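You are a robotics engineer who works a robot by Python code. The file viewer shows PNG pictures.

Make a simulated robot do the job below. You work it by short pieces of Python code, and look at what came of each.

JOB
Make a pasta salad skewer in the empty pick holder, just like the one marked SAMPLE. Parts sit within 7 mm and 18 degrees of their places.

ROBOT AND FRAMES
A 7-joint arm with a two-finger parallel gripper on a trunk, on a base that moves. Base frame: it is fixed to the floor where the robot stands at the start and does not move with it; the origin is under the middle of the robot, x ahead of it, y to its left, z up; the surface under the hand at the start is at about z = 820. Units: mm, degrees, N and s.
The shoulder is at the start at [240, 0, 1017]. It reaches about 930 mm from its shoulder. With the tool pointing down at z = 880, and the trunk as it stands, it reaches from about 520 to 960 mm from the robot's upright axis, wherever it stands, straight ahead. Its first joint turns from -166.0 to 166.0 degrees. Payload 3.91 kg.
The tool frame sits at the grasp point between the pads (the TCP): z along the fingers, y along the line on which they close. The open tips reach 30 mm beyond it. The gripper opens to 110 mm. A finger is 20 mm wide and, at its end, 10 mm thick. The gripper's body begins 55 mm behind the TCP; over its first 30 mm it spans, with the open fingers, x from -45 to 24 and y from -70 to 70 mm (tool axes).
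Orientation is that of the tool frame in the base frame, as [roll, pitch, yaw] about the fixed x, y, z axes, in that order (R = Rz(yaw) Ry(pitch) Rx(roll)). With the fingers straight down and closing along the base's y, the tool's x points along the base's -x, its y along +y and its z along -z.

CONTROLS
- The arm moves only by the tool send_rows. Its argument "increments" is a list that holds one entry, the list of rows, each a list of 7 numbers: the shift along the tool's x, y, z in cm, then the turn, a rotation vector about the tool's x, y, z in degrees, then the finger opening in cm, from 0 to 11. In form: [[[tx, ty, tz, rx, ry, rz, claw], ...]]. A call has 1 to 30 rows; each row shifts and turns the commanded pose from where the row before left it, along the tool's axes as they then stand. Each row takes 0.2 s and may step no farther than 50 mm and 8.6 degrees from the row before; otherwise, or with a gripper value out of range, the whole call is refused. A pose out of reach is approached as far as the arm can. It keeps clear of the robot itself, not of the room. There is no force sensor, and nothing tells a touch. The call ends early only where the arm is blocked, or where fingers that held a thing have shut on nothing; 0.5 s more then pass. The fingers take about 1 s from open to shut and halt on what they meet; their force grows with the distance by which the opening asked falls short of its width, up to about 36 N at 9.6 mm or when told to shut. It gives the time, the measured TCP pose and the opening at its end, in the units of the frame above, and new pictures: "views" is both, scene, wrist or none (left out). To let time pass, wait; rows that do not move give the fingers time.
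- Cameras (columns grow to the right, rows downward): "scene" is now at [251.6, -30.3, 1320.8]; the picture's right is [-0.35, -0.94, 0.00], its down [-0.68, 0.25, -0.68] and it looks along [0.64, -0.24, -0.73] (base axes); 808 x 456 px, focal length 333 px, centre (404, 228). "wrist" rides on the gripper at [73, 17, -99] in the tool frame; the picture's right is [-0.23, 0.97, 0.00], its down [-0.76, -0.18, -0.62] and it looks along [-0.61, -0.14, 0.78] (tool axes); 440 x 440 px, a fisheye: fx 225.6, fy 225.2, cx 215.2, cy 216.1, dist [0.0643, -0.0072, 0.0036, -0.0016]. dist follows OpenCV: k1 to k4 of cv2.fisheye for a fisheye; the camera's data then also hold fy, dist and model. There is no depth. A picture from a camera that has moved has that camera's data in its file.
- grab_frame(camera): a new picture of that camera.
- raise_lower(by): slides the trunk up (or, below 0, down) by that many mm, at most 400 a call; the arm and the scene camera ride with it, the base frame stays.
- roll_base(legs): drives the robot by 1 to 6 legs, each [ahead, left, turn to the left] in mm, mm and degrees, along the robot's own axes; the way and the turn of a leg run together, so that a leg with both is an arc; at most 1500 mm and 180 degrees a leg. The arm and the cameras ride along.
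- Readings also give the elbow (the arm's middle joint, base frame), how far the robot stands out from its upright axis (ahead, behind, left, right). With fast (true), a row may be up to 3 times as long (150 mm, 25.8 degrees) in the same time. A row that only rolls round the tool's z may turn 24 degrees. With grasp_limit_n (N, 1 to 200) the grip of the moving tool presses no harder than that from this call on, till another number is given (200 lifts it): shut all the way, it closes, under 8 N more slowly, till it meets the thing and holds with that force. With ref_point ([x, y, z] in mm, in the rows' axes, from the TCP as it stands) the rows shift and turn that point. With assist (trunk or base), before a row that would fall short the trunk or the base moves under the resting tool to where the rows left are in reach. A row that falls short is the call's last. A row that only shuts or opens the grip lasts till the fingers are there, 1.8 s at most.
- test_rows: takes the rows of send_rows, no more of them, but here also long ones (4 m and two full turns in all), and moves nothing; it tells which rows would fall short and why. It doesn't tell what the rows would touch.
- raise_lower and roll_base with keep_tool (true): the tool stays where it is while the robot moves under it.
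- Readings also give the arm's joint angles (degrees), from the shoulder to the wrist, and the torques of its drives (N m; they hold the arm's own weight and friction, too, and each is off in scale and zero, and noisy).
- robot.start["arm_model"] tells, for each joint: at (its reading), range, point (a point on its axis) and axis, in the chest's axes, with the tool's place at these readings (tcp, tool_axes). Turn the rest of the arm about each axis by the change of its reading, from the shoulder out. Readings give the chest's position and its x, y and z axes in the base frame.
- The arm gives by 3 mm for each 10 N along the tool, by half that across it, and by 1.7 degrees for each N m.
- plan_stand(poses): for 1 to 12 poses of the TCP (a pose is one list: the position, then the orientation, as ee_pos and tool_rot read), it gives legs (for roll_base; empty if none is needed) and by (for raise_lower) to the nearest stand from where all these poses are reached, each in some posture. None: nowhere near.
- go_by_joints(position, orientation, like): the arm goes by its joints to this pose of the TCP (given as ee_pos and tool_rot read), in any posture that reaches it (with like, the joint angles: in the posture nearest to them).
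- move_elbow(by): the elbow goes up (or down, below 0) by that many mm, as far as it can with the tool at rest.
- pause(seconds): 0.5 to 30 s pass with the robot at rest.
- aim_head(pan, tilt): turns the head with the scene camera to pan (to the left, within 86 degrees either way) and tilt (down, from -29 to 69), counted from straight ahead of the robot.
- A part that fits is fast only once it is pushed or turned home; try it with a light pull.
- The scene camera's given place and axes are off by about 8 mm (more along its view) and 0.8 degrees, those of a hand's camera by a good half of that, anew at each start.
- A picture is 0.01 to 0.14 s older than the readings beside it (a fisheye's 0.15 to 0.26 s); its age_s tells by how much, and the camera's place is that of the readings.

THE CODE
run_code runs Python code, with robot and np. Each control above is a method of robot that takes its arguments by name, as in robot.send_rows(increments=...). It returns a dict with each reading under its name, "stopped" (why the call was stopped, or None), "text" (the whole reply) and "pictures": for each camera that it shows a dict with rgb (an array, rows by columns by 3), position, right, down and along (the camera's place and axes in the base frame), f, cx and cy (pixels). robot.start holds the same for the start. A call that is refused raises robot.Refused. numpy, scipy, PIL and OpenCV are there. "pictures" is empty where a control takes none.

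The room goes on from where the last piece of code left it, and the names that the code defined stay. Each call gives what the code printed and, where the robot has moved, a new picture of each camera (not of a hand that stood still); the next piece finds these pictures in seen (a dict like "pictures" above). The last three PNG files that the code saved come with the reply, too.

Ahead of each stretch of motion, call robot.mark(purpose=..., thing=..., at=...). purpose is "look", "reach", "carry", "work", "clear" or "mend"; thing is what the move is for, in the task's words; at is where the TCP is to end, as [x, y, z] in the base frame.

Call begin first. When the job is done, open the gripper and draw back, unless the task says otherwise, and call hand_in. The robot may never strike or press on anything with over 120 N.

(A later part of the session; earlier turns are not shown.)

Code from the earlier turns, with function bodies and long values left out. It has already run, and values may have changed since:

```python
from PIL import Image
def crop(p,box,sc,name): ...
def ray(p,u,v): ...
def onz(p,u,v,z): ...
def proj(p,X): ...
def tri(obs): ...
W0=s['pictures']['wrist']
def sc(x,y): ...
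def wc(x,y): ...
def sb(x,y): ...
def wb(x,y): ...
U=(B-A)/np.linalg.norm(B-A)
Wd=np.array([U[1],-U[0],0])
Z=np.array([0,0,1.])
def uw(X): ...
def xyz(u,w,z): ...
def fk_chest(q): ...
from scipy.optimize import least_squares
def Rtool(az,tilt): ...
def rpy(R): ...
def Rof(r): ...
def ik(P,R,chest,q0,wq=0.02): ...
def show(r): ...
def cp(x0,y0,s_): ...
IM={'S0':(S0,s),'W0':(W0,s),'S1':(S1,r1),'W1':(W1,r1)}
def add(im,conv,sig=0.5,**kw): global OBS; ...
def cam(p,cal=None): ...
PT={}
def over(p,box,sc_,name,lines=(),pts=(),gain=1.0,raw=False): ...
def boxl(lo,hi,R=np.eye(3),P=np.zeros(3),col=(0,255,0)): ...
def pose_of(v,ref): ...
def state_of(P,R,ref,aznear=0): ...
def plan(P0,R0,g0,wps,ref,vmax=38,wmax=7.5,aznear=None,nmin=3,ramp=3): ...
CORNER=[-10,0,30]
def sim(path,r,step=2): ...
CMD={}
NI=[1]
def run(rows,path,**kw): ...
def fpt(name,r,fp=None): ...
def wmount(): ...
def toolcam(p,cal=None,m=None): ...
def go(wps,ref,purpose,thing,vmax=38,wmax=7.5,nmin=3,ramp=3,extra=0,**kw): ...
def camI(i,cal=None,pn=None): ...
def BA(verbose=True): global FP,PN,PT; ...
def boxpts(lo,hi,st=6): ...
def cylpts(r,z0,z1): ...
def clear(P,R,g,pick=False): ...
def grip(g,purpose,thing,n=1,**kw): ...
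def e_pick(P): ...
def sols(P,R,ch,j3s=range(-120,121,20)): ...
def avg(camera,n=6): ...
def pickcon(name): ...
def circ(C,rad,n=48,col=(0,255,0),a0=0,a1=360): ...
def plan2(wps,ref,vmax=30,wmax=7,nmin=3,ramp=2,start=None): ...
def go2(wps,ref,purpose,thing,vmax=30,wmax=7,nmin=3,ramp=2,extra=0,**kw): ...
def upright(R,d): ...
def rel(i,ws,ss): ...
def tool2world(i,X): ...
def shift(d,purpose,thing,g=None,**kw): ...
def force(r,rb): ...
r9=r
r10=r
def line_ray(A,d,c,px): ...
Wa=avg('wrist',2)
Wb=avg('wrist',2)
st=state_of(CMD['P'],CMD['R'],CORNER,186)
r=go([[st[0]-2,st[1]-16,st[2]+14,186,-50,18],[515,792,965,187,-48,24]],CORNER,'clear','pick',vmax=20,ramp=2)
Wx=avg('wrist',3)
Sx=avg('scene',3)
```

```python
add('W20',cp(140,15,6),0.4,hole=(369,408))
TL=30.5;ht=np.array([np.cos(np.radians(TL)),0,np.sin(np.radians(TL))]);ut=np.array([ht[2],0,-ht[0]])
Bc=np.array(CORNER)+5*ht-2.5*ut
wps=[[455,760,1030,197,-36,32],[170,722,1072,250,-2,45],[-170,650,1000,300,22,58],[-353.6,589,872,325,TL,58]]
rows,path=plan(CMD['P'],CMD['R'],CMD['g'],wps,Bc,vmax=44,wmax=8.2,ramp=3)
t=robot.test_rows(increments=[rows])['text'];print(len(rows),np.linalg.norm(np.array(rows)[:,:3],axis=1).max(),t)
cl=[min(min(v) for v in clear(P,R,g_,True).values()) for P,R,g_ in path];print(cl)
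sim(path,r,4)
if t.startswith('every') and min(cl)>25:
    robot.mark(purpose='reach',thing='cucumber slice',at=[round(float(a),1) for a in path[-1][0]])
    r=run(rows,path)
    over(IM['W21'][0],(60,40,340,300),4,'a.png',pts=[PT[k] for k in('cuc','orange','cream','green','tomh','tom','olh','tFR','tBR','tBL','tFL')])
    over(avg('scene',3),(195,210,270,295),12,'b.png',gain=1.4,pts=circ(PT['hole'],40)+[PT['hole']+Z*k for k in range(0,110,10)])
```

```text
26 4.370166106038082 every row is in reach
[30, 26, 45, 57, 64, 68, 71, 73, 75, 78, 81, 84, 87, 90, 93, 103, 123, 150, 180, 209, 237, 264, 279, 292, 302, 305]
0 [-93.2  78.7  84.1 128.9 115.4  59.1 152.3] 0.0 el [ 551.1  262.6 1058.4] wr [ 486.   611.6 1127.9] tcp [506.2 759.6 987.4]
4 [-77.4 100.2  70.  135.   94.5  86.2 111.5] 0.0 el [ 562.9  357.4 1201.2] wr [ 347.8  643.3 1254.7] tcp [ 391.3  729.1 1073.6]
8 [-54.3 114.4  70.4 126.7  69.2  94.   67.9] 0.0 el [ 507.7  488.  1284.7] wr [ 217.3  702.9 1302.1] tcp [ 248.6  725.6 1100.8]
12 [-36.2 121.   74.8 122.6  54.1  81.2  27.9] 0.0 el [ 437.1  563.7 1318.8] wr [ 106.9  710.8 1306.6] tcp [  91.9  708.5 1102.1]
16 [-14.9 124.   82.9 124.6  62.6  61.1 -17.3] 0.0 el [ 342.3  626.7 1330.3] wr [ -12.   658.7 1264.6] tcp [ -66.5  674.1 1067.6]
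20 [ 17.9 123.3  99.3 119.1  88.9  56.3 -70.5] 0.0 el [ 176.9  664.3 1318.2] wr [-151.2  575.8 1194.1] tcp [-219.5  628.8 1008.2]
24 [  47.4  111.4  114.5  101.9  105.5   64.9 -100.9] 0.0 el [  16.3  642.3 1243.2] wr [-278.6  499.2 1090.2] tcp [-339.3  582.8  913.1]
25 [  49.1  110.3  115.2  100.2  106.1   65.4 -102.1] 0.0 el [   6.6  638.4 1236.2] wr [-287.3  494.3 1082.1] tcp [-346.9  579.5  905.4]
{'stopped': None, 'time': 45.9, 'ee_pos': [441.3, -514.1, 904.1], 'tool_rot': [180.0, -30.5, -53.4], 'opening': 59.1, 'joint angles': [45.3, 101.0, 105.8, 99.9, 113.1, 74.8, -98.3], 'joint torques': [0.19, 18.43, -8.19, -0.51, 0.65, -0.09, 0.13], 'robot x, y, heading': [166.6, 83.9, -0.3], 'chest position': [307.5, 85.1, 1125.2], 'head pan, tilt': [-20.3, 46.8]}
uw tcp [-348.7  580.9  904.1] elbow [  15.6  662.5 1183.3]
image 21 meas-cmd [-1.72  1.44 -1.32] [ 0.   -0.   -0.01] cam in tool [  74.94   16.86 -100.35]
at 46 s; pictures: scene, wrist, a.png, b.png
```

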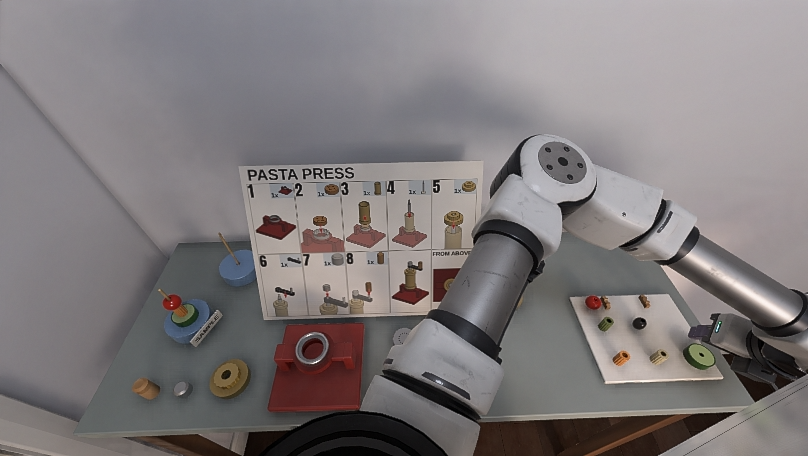

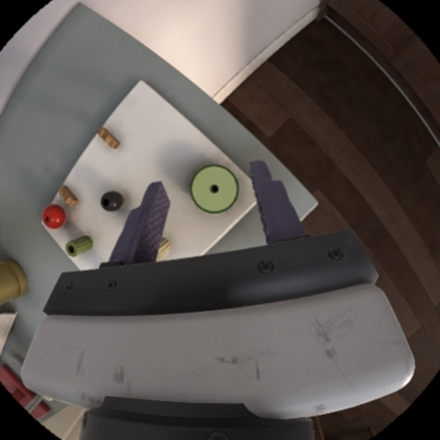

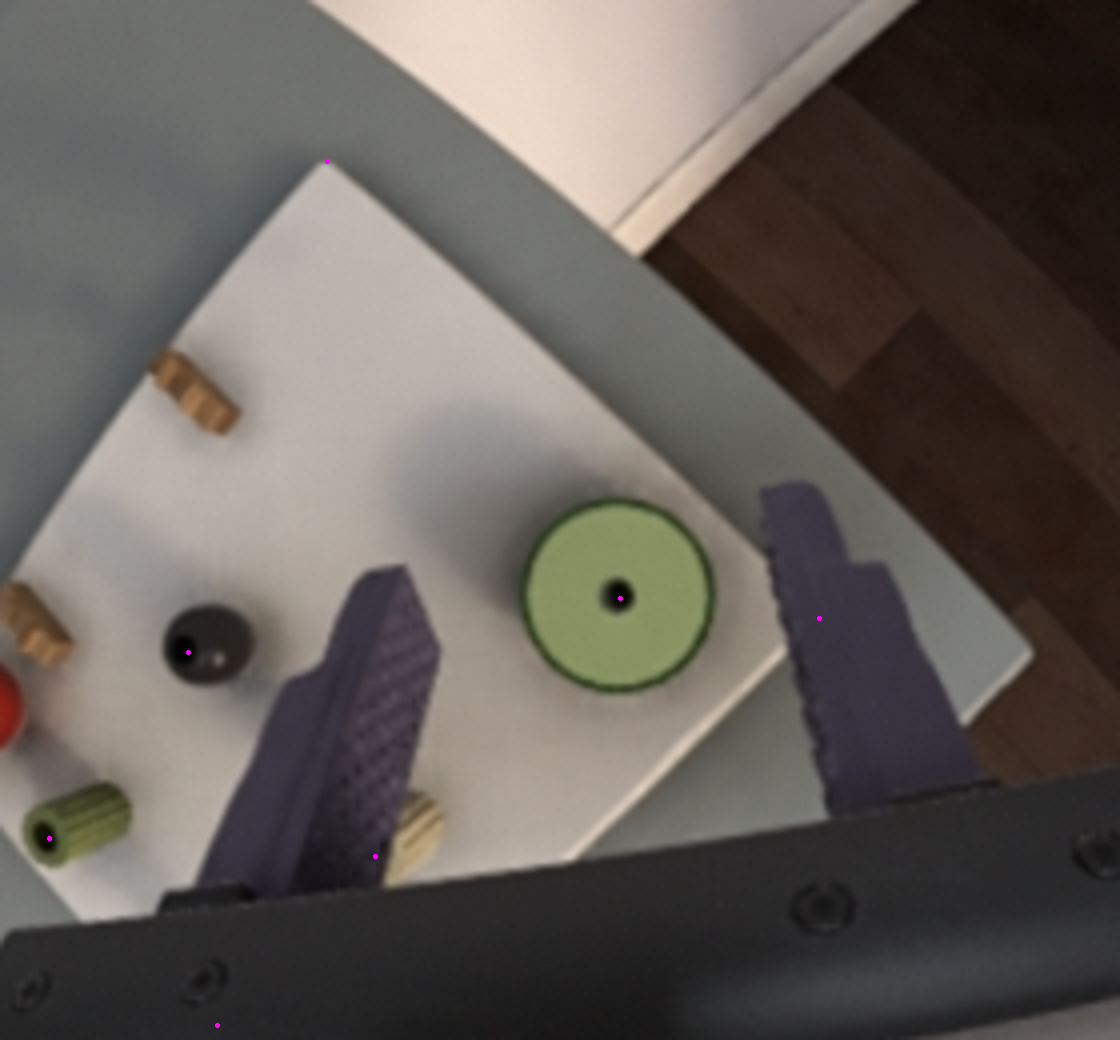

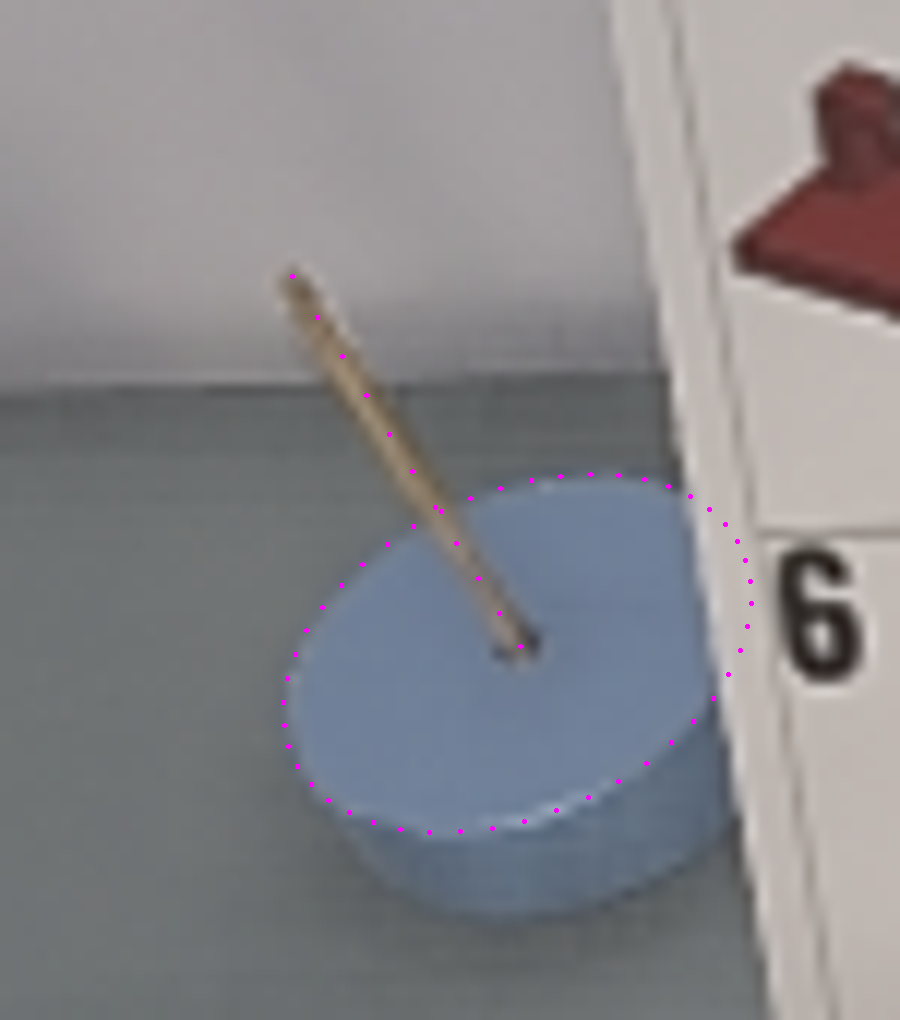

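```python
add('W21',cp(60,40,4),cuc=(617,595),tBR=(326,160),olh=(183,649),green=(44,837))
def world2tool(i,X):
    c=camI(i);t=toolcam(W0);Rt=np.column_stack([t['right'],t['down'],t['along']]);Rw=np.column_stack([c['right'],c['down'],c['along']])
    return t['position']+Rt@Rw.T@(np.array(X)-c['position'])
X=onz(camI('W21'),*cp(60,40,4)(617,595),843);off=uw(X-tool2world('W21',Bc));print(off)
r=go([[-353.6+off[0],589+off[1],828,325,TL,58]],Bc,'reach','cucumber slice',vmax=14,ramp=2)
over(IM['W22'][0],(120,130,300,280),6,'a.png',pts=[tool2world('W22',Bc+15.6*ut),PT['cuc']])
```

```text
[  1.7  -0.6 -30.3]
{'stopped': None, 'time': 47.3, 'ee_pos': [442.1, -513.0, 860.4], 'tool_rot': [180.0, -30.5, -53.4], 'opening': 59.1, 'joint angles': [46.2, 97.2, 109.2, 99.1, 117.8, 72.8, -100.6], 'joint torques': [1.02, 17.84, -7.71, -0.23, 0.63, -0.06, 0.03], 'robot x, y, heading': [166.6, 83.9, -0.3], 'chest position': [307.6, 85.1, 1125.2], 'head pan, tilt': [-20.3, 46.8]}
uw tcp [-347.4  581.3  860.4] elbow [   9.6  662.3 1156.8]
image 22 meas-cmd [-2.12  2.42 -1.02] [ 0.   -0.   -0.01] cam in tool [ 71.97  16.18 -98.74]
ref now [-354.02  590.85  826.98  324.99   30.5 ]
at 47 s; pictures: scene, wrist, a.png
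```

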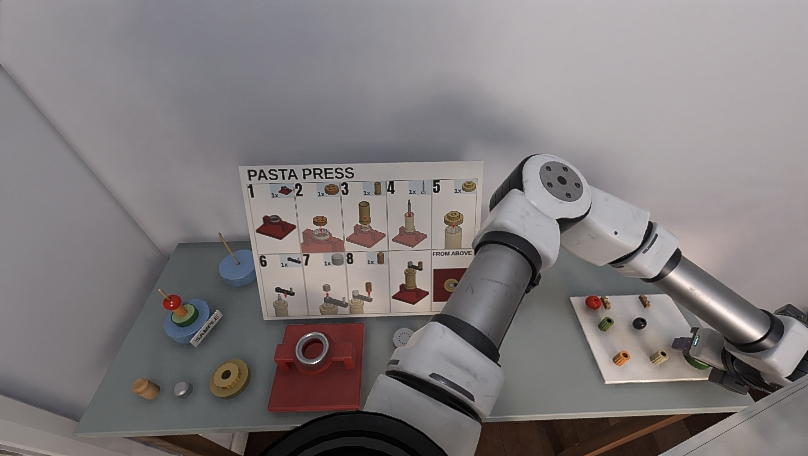

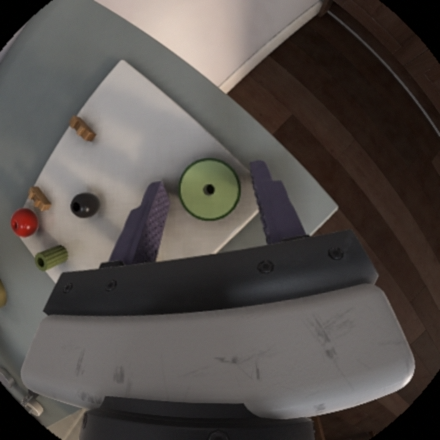

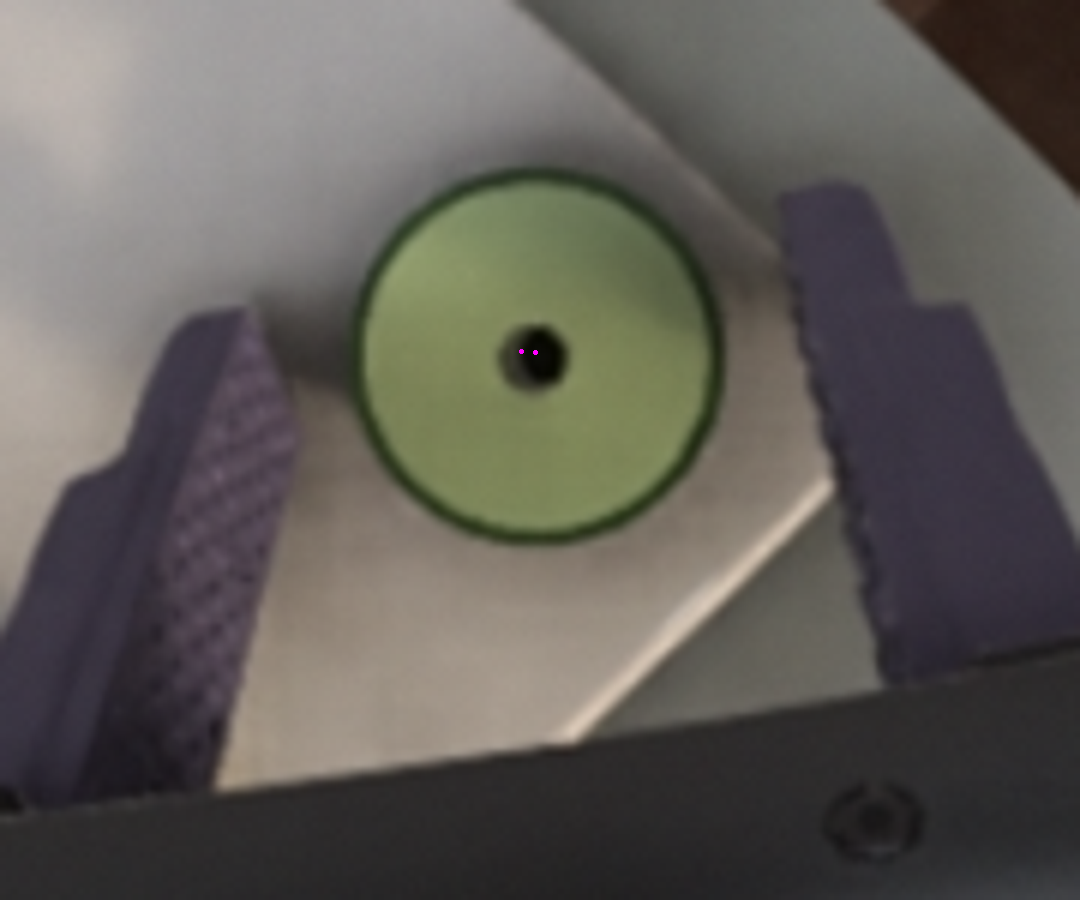

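```python
add('W22',cp(120,130,6),cuc=(534,358))
r=grip(0,'reach','cucumber slice',grasp_limit_n=12)
over(IM['W23'][0],(120,130,300,280),6,'a.png',pts=[tool2world('W23',Bc+15.6*ut)])
for az in(360,350,340): print(az,clear(*pose_of([524,825,847.5,az,TL],Bc),54,True))
wps=[[-350,591,865,325,TL,0],[-170,660,1000,328,27,0],[190,735,1062,338,22,0],[460,770,1020,347,28,0],[530,793,960,350,TL,0]]
rows,path=plan(CMD['P'],CMD['R'],0,wps,Bc,vmax=42,wmax=8.2,ramp=3)
t=robot.test_rows(increments=[rows])['text'];print(len(rows),np.linalg.norm(np.array(rows)[:,:3],axis=1).max(),t)
cl=[min(min(v) for v in clear(P,R,42,True).values()) for P,R,g_ in path];print(cl)
sim(path,r,4)
```

```text
{'stopped': None, 'time': 49.2, 'ee_pos': [441.6, -512.9, 860.3], 'tool_rot': [-179.9, -30.5, -53.4], 'opening': 39.8, 'joint angles': [46.2, 97.2, 109.2, 99.2, 117.8, 72.9, -100.6], 'joint torques': [0.28, 18.05, -8.06, -0.45, 0.57, -0.03, 0.14], 'robot x, y, heading': [166.6, 83.9, -0.3], 'chest position': [307.5, 85.0, 1125.2], 'head pan, tilt': [-20.3, 46.8]}
uw tcp [-347.4  580.8  860.3] elbow [   9.1  661.6 1160.2]
image 23 meas-cmd [-2.18  1.91 -1.12] [-0.05  0.07  0.04] cam in tool [ 71.9   15.95 -98.8 ]
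360 {'body': (17, 38, 122, 16), 'lump': (28, 26, 165, 59), 'cam': (33, 137, 78, 60), 'wrist': (36, 46, 131, 53), 'fing': (33, 64, 92, 27)}
350 {'body': (23, 46, 112, 16), 'lump': (39, 30, 156, 59), 'cam': (29, 137, 79, 60), 'wrist': (47, 39, 130, 53), 'fing': (40, 70, 85, 26)}
340 {'body': (28, 51, 102, 17), 'lump': (51, 35, 146, 59), 'cam': (26, 136, 82, 60), 'wrist': (57, 35, 120, 53), 'fing': (45, 76, 79, 26)}
27 4.127534580505181 every row is in reach
[310, 307, 298, 286, 274, 255, 223, 191, 160, 131, 108, 95, 92, 89, 85, 81, 76, 71, 66, 61, 55, 47, 41, 35, 24, 35, 41]
0 [  46.    98.1  108.3   99.7  116.7   73.5 -100.2] 0.0 el [  13.5  661.6 1164.7] wr [-285.4  494.  1048.7] tcp [-345.   579.2  872.1]
4 [ 29.4 108.5  96.4 113.2 104.8  77.7 -94.3] 0.0 el [ 109.3  689.6 1235.6] wr [-209.5  534.1 1164.3] tcp [-264.6  616.5  984.9]
8 [  1.6 111.9  81.9 128.1  94.1  79.2 -84.7] 0.0 el [ 271.5  687.9 1264.4] wr [ -74.3  586.7 1231.5] tcp [-121.   664.3 1047.6]
12 [-27.7 106.5  68.3 136.2  84.7  83.3 -67.9] 0.0 el [ 432.4  620.4 1239.9] wr [  72.   627.7 1270.7] tcp [  35.3  700.5 1082.6]
16 [-52.7  96.7  62.  135.2  80.7  88.9 -45.2] 0.0 el [ 535.7  504.4 1183.5] wr [ 225.   658.3 1286.8] tcp [ 196.4  729.5 1096.8]
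20 [-71.6  86.4  63.5 128.1  85.5  89.9 -21.5] 0.0 el [ 569.5  391.4 1118.2] wr [ 384.1  664.5 1266.4] tcp [ 359.4  747.  1080.4]
24 [-79.8  77.7  69.6 113.8  94.4  84.   -1.4] 0.0 el [ 564.6  342.1 1060.3] wr [ 526.7  673.  1201.5] tcp [ 507.2  772.  1023. ]
26 [-80.2  75.   72.2 110.3  97.4  81.1   2.1] 0.0 el [ 560.9  340.7 1042.7] wr [ 550.1  679.1 1170.1] tcp [532.  781.6 993.4]
at 49 s; pictures: scene, wrist, a.png
```

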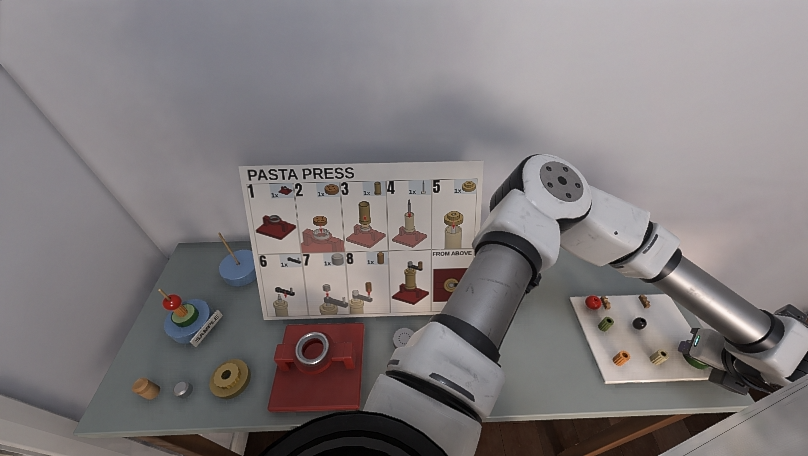

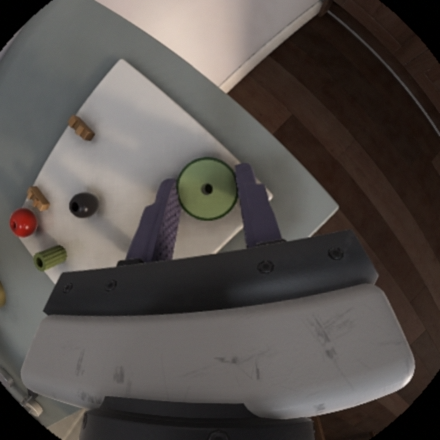

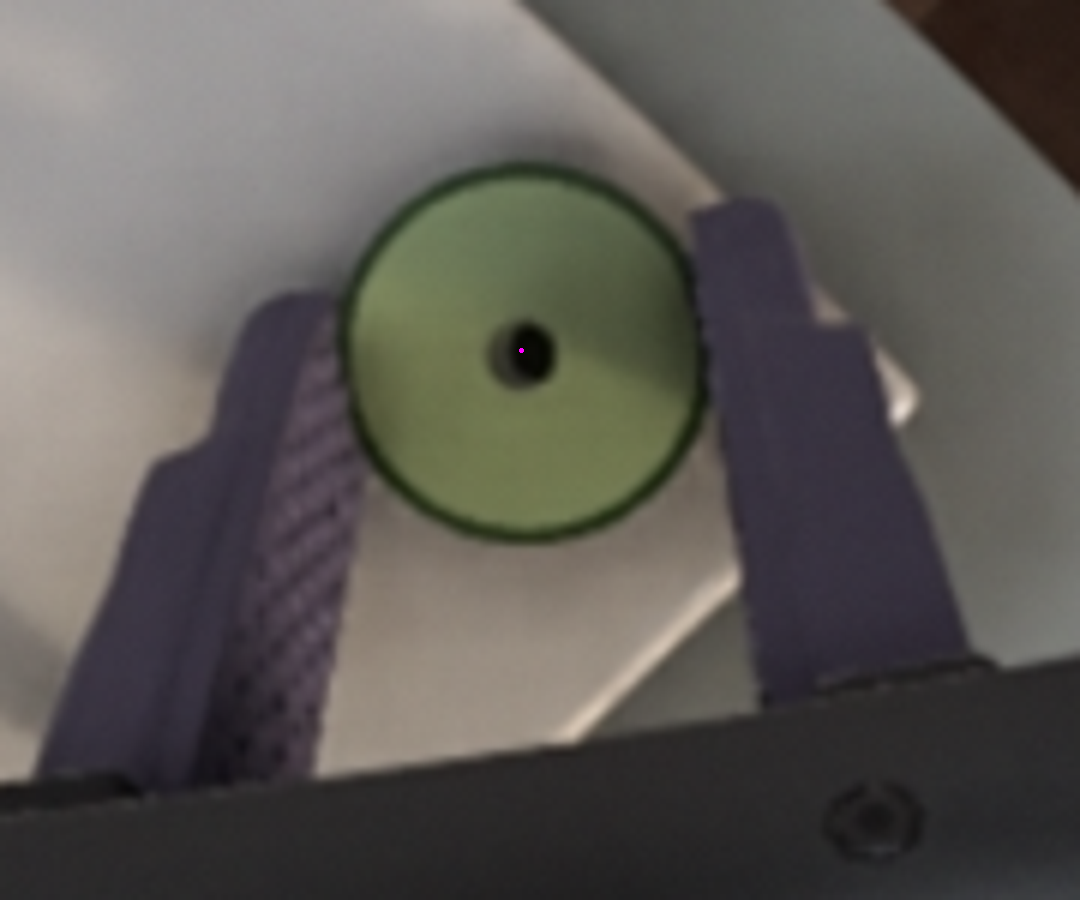

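```python
wps=[[-350,591,865,325,TL,0],[-170,660,1000,328,27,0],[190,732,1062,338,22,0],[460,756,1022,347,28,0],[530,793,960,350,TL,0]]
rows,path=plan(CMD['P'],CMD['R'],0,wps,Bc,vmax=42,wmax=8.2,ramp=3)
t=robot.test_rows(increments=[rows])['text'];print(len(rows),t,[min(min(v) for v in clear(P,R,42,True).values()) for P,R,g_ in path][-8:])
if t.startswith('every'):
    robot.mark(purpose='carry',thing='cucumber slice',at=[round(float(a),1) for a in path[-1][0]])
    r=run(rows,path)
    Wx=avg('wrist',3)
    over(Wx,(150,110,270,230),9,'a.png',gain=1.3,pts=[PT['hole']+Z*k for k in(0,97.5)])
    over(avg('scene',3),(175,190,270,295),10,'b.png',gain=1.4,pts=[PT['hole']+Z*k for k in range(0,110,10)])
```

```text
27 every row is in reach [68, 63, 58, 53, 46, 29, 35, 41]
{'stopped': None, 'time': 55.1, 'ee_pos': [909.0, 255.2, 993.2], 'tool_rot': [179.8, -30.5, -28.4], 'opening': 39.8, 'joint angles': [-80.4, 75.4, 72.1, 110.6, 96.9, 81.1, 1.8], 'joint torques': [0.03, 15.58, -8.07, 2.38, 0.08, -0.72, 0.05], 'robot x, y, heading': [166.6, 83.9, -0.3], 'chest position': [307.8, 83.6, 1121.7], 'head pan, tilt': [-20.3, 46.8]}
uw tcp [528.9 782.1 993.2] elbow [ 560.3  341.2 1041. ]
image 24 meas-cmd [-3.12  0.53 -0.22] [ 0.03 -0.17 -0.11] cam in tool [ 75.    17.36 -98.16]
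at 55 s; pictures: scene, wrist, a.png, b.png
```

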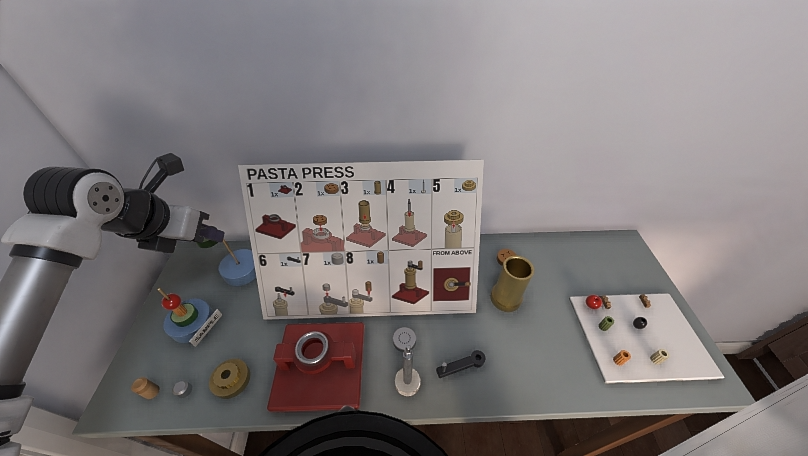

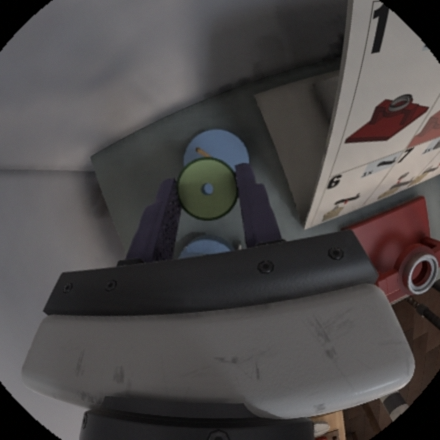

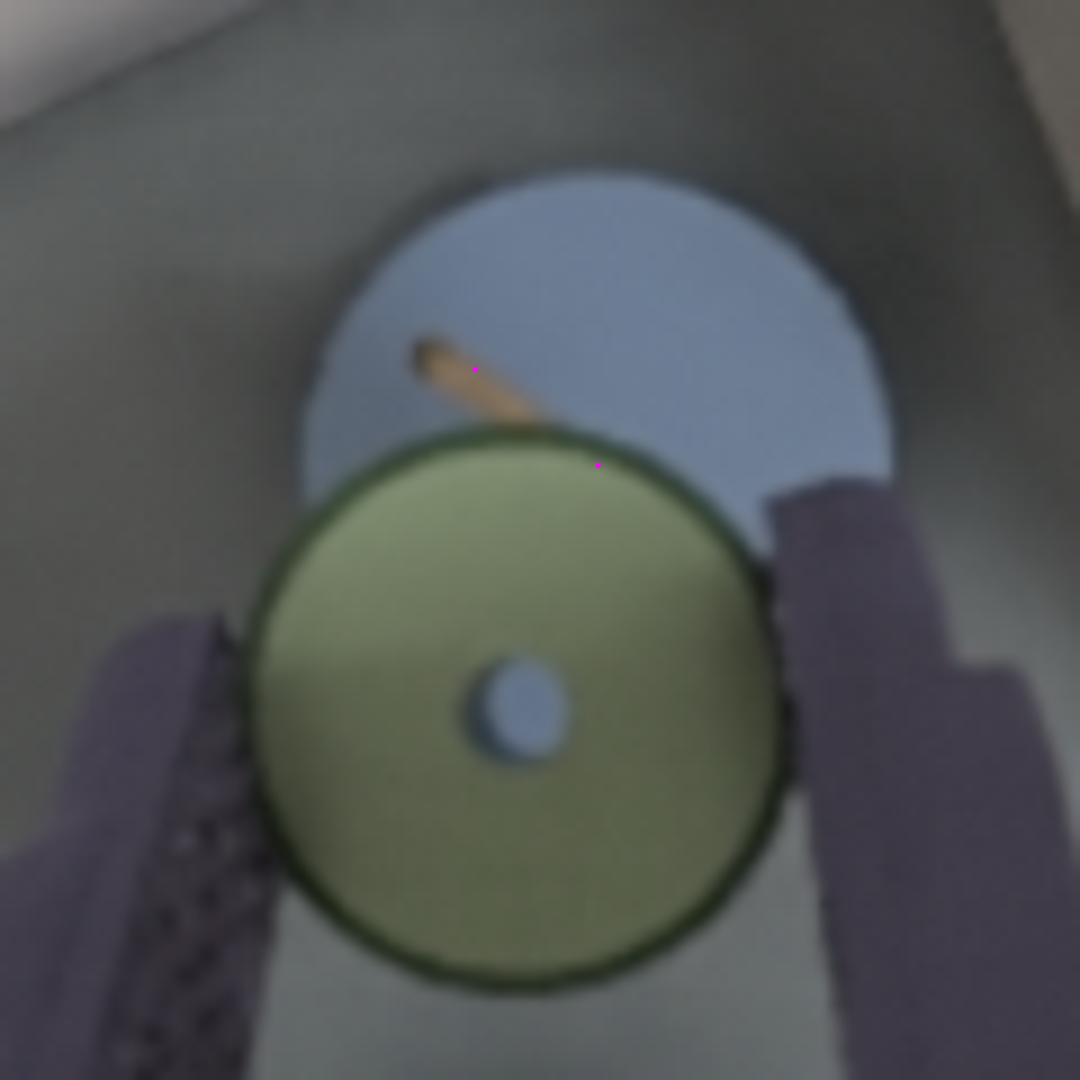

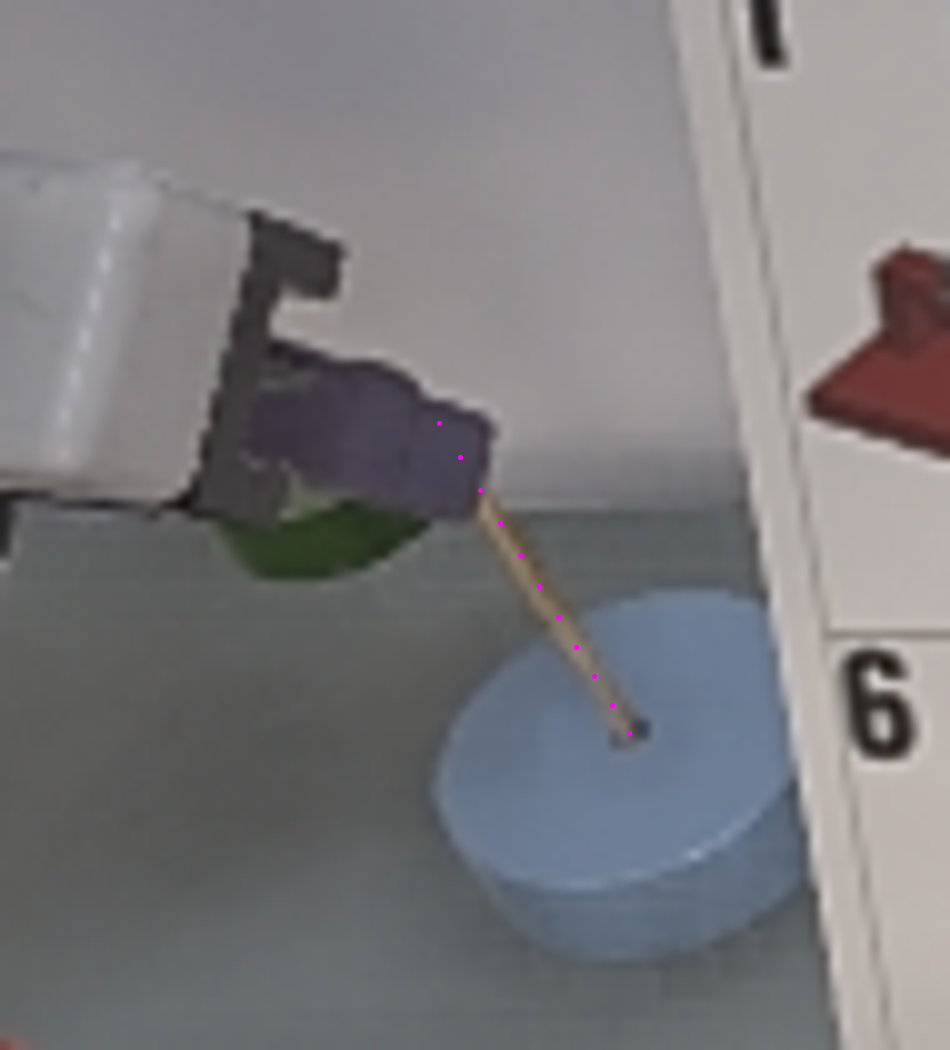

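```python
c9=cp(150,110,9)
def offs(i,ptop,phole,B,hh):
    k='W%d'%i;b=tool2world(k,B);T=onz(camI(k),*ptop,945.2);Hh=onz(camI(k),*phole,b[2]+hh)-hh*Z
    with np.printoptions(precision=2):print('top',uw(T),'hole bottom',uw(Hh),'B',uw(b),'off',uw(T-Hh))
    return uw(T-Hh)
o=offs(24,c9(433,359),c9(517,712),Bc,16);offs(24,c9(433,359),c9(535,709),Bc,0)
r=shift([[o[0]*.8,o[1]*.8,-5],[o[0],o[1],o[2]+4.5]],'carry','cucumber slice',vmax=10)
Wx=avg('wrist',3)
over(Wx,(150,110,270,230),9,'a.png',gain=1.3)
over(Wx,(193,174,223,204),30,'b.png',gain=1.5)
```

```text
top [526.28 826.81 945.2 ] hole bottom [526.   794.58 960.59] B [526.2  795.04 960.59] off [  0.28  32.23 -15.39]
top [526.28 826.81 945.2 ] hole bottom [527.01 794.65 960.59] B [526.2  795.04 960.59] off [ -0.73  32.15 -15.39]
{'stopped': None, 'time': 56.6, 'ee_pos': [939.3, 247.2, 980.8], 'tool_rot': [179.9, -30.5, -28.4], 'opening': 39.8, 'joint angles': [-76.1, 75.6, 73.3, 105.9, 98.7, 79.2, 2.3], 'joint torques': [0.02, 16.24, -8.53, 2.73, 0.06, -0.79, 0.09], 'robot x, y, heading': [166.6, 83.9, -0.3], 'chest position': [307.8, 83.5, 1121.7], 'head pan, tilt': [-20.3, 46.8]}
uw tcp [530.9 813.4 980.8] elbow [ 561.5  368.1 1040.9]
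image 25 meas-cmd [-1.44 -0.42 -1.73] [ 0.01 -0.08 -0.06] cam in tool [ 73.39  17.83 -99.03]
ref now [530.86 813.38 980.8 ]
at 57 s; pictures: scene, wrist, a.png, b.png
```

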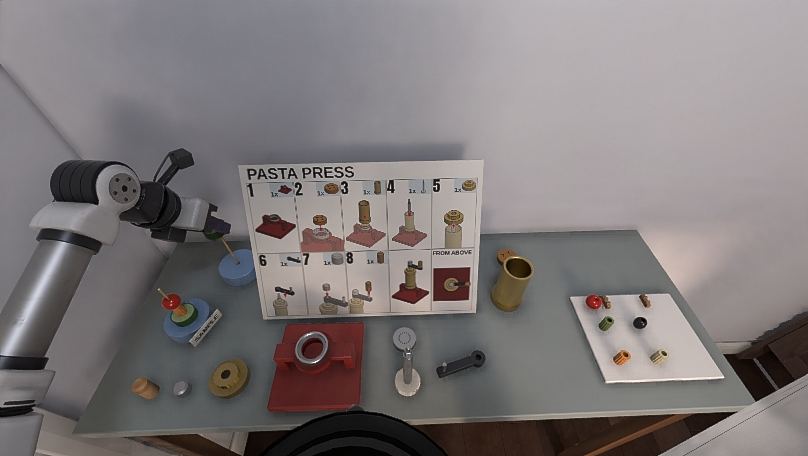

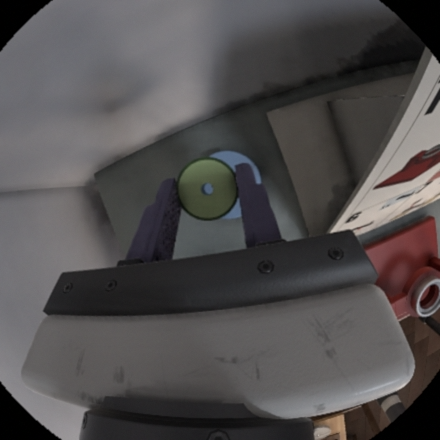

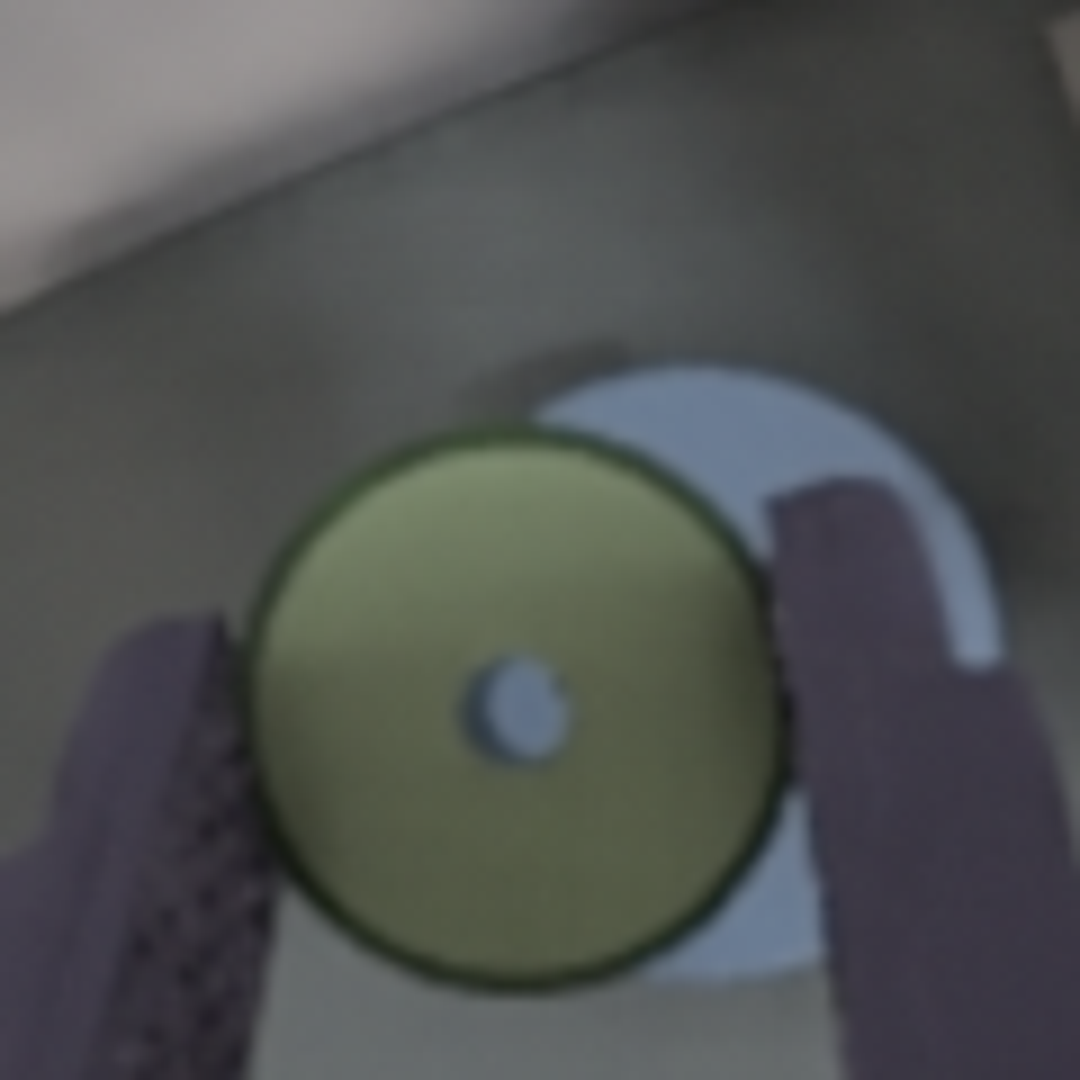

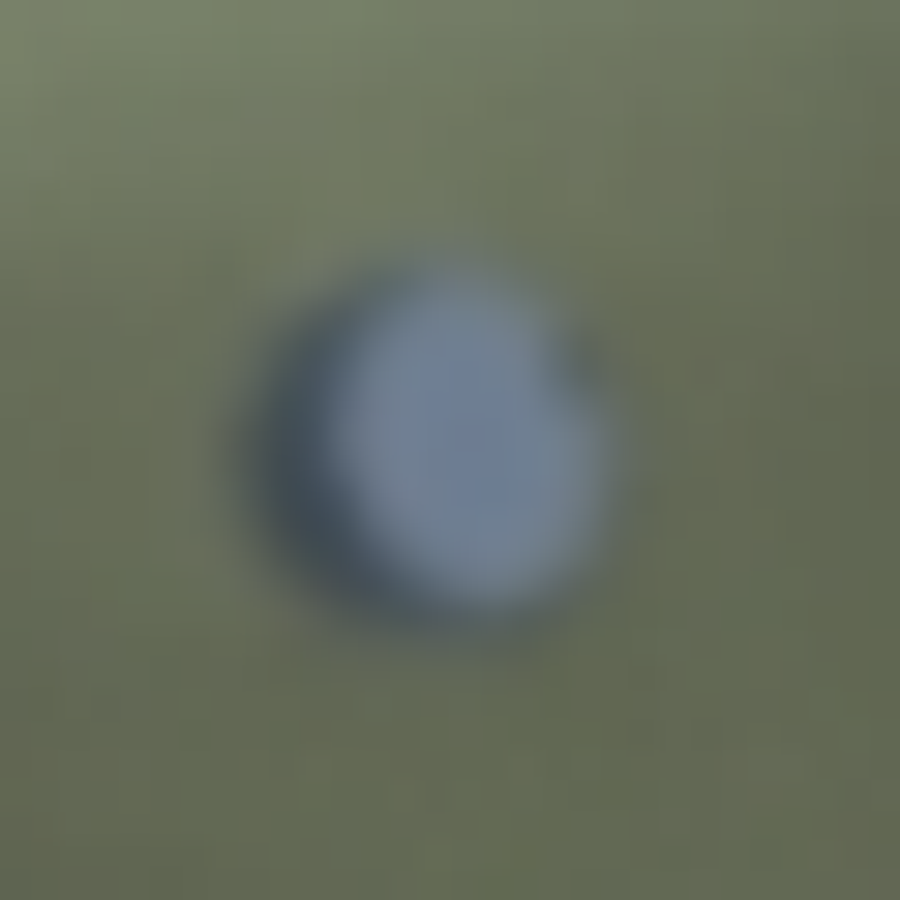

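```python
from scipy.ndimage import map_coordinates
def rimfit(c,rgb,C0,z=847.2,rad=40):
    """fit holder rim where blue meets table; returns centre (world) as this camera sees it"""
    a=rgb.astype(float);B=a[...,2]-.5*a[...,0]-.5*a[...,1]+.3*a[...,2];C=np.array(C0,float);C[2]=z
    for it in range(2):
        E=[]
        for th in np.radians(np.arange(0,360,3)):
            d=np.cos(th)*U+np.sin(th)*Wd;rs=np.arange(rad-5,rad+5,.1);px=proj(c,C+rs[:,None]*d)
            ci=np.array([map_coordinates(a[...,k],px[[0,-1]][:,::-1].T,order=1) for k in range(3)]).T
            if not(ci[0,2]>1.3*ci[0,0] and ci[0,1]>1.1*ci[0,0] and ci[1,2]<1.2*ci[1,0] and abs(ci[1,1]-ci[1,2])<.1*ci[1,1]+2):continue
            v=map_coordinates(B,px[:,::-1].T,order=1);m=(v[:8].mean()+v[-8:].mean())/2;j=np.argmax(v<m);E.append(C+rs[j]*d)
        E=np.array(E);o=least_squares(lambda x:np.r_[np.linalg.norm(E[:,:2]-x[:2],axis=1)-x[2],(x[2]-rad)*2],[*C[:2],rad],loss='soft_l1',f_scale=.3);C[:2]=o.x[:2]
    with np.printoptions(precision=2):print('rim',uw(C),round(o.x[2],2),len(E),round(np.std(o.fun),2))
    return C
rimfit(camI('W24'),IM['W24'][0]['rgb'],PT['hole']);rimfit(camI('W25'),Wx['rgb'],PT['hole'])
c30=cp(193,174,30)
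offs(25,c30(620,335),c30(428,445),Bc,16)
Sx=avg('scene',3)
over(Sx,(195,210,270,295),12,'a.png',gain=1.4,pts=circ(PT['hole'],40)+[PT['hole']+Z*k for k in range(0,110,10)])
over(IM['S24'][0],(195,210,270,295),12,'b.png',gain=1.4,pts=circ(PT['hole'],40)+[PT['hole']+Z*k for k in range(0,110,10)])
a=np.hstack([IM['W24'][0]['rgb'][174:204,193:223],IM['W25'][0]['rgb'][174:204,193:223],Wx['rgb'][174:204,193:223]]).astype(float)
Image.fromarray(np.clip(a*2,0,255).astype(np.uint8)).resize((1350,450),Image.BICUBIC).save('c.png')
```

```text
rim [524.09 824.6  847.2 ] 40.11 62 0.14
rim [522.63 822.36 847.2 ] 39.72 47 0.73
top [525.3  825.23 945.2 ] hole bottom [527.75 824.   948.06] B [527.95 824.26 948.06] off [-2.45  1.22 -2.86]
at 57 s; pictures: a.png, b.png, c.png
```

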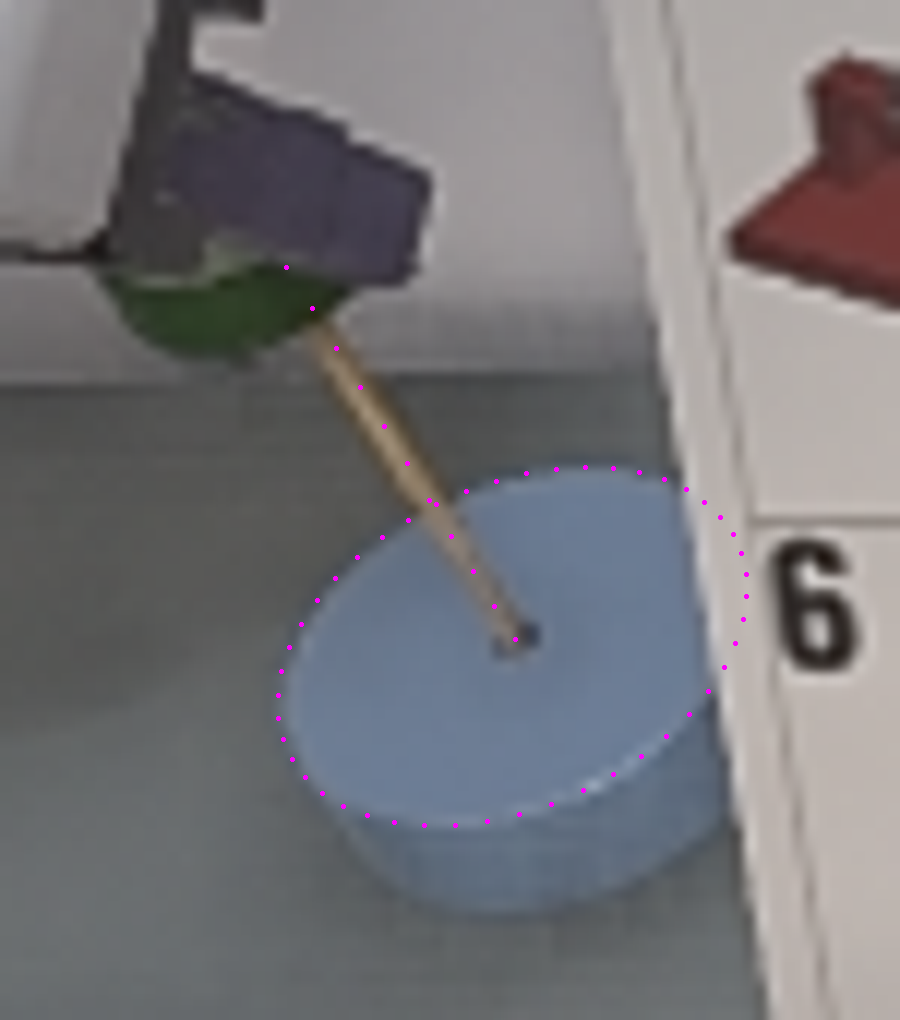

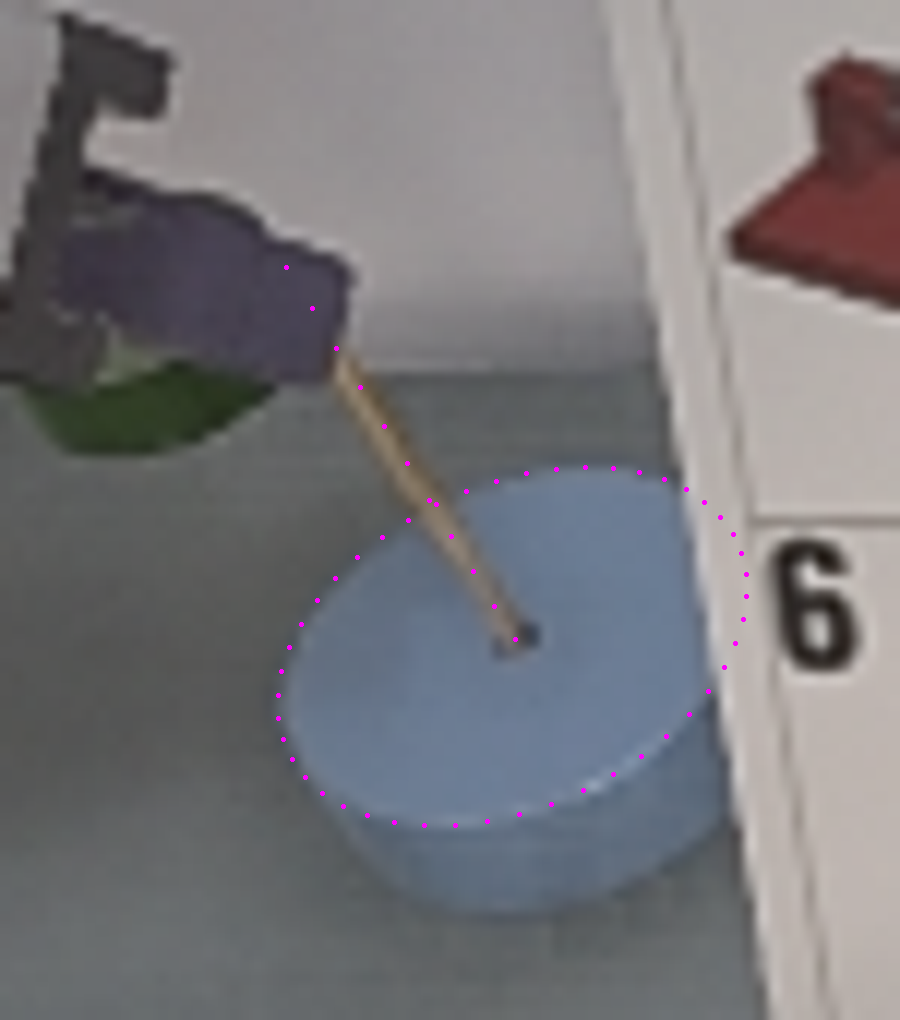

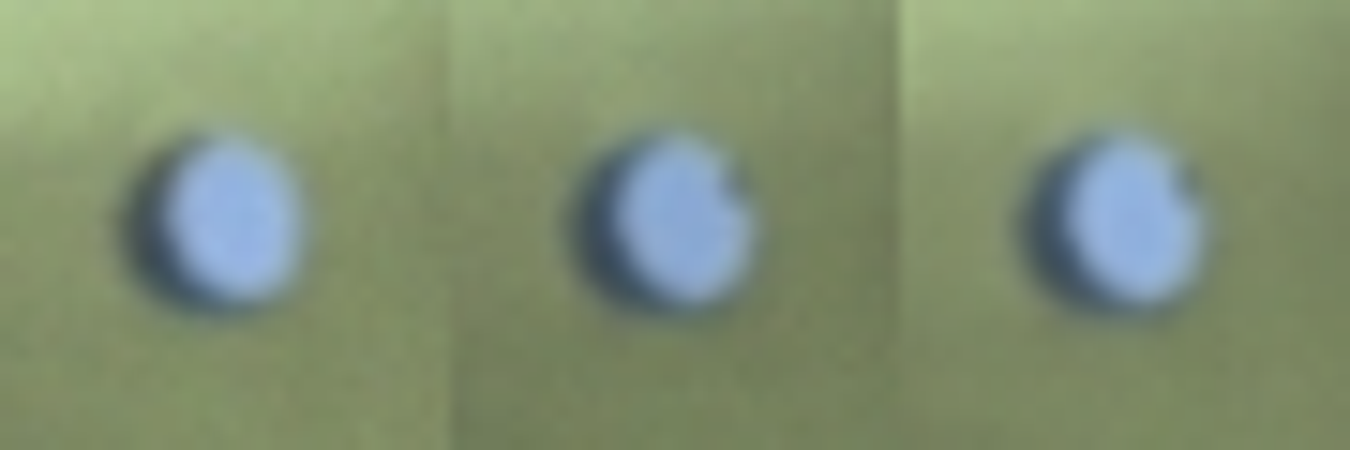

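```python
r=shift([-2.7,1.0,-0.5],'carry','cucumber slice',vmax=3,nmin=2)
Wx=avg('wrist',3);rimfit(camI('W%d'%NI[0]),Wx['rgb'],PT['hole'])
over(Wx,(193,174,223,204),30,'b.png',gain=1.5)
```

```text
{'stopped': None, 'time': 57.4, 'ee_pos': [940.5, 245.2, 980.5], 'tool_rot': [179.9, -30.5, -28.4], 'opening': 39.8, 'joint angles': [-75.9, 75.6, 73.3, 106.0, 98.8, 79.1, 2.0], 'joint torques': [1.03, 16.59, -8.31, 2.46, 0.07, -0.74, 0.05], 'robot x, y, heading': [166.6, 83.9, -0.3], 'chest position': [307.8, 83.6, 1121.7], 'head pan, tilt': [-20.3, 46.8]}
uw tcp [529.3 815.1 980.5] elbow [ 559.2  368.8 1042.2]
image 26 meas-cmd [-0.26  0.35 -1.53] [ 0.01 -0.08 -0.06] cam in tool [ 72.67  17.74 -99.92]
ref now [529.34 815.14 980.5 ]
rim [522.65 822.46 847.2 ] 39.79 37 0.81
at 57 s; pictures: scene, wrist, b.png
```

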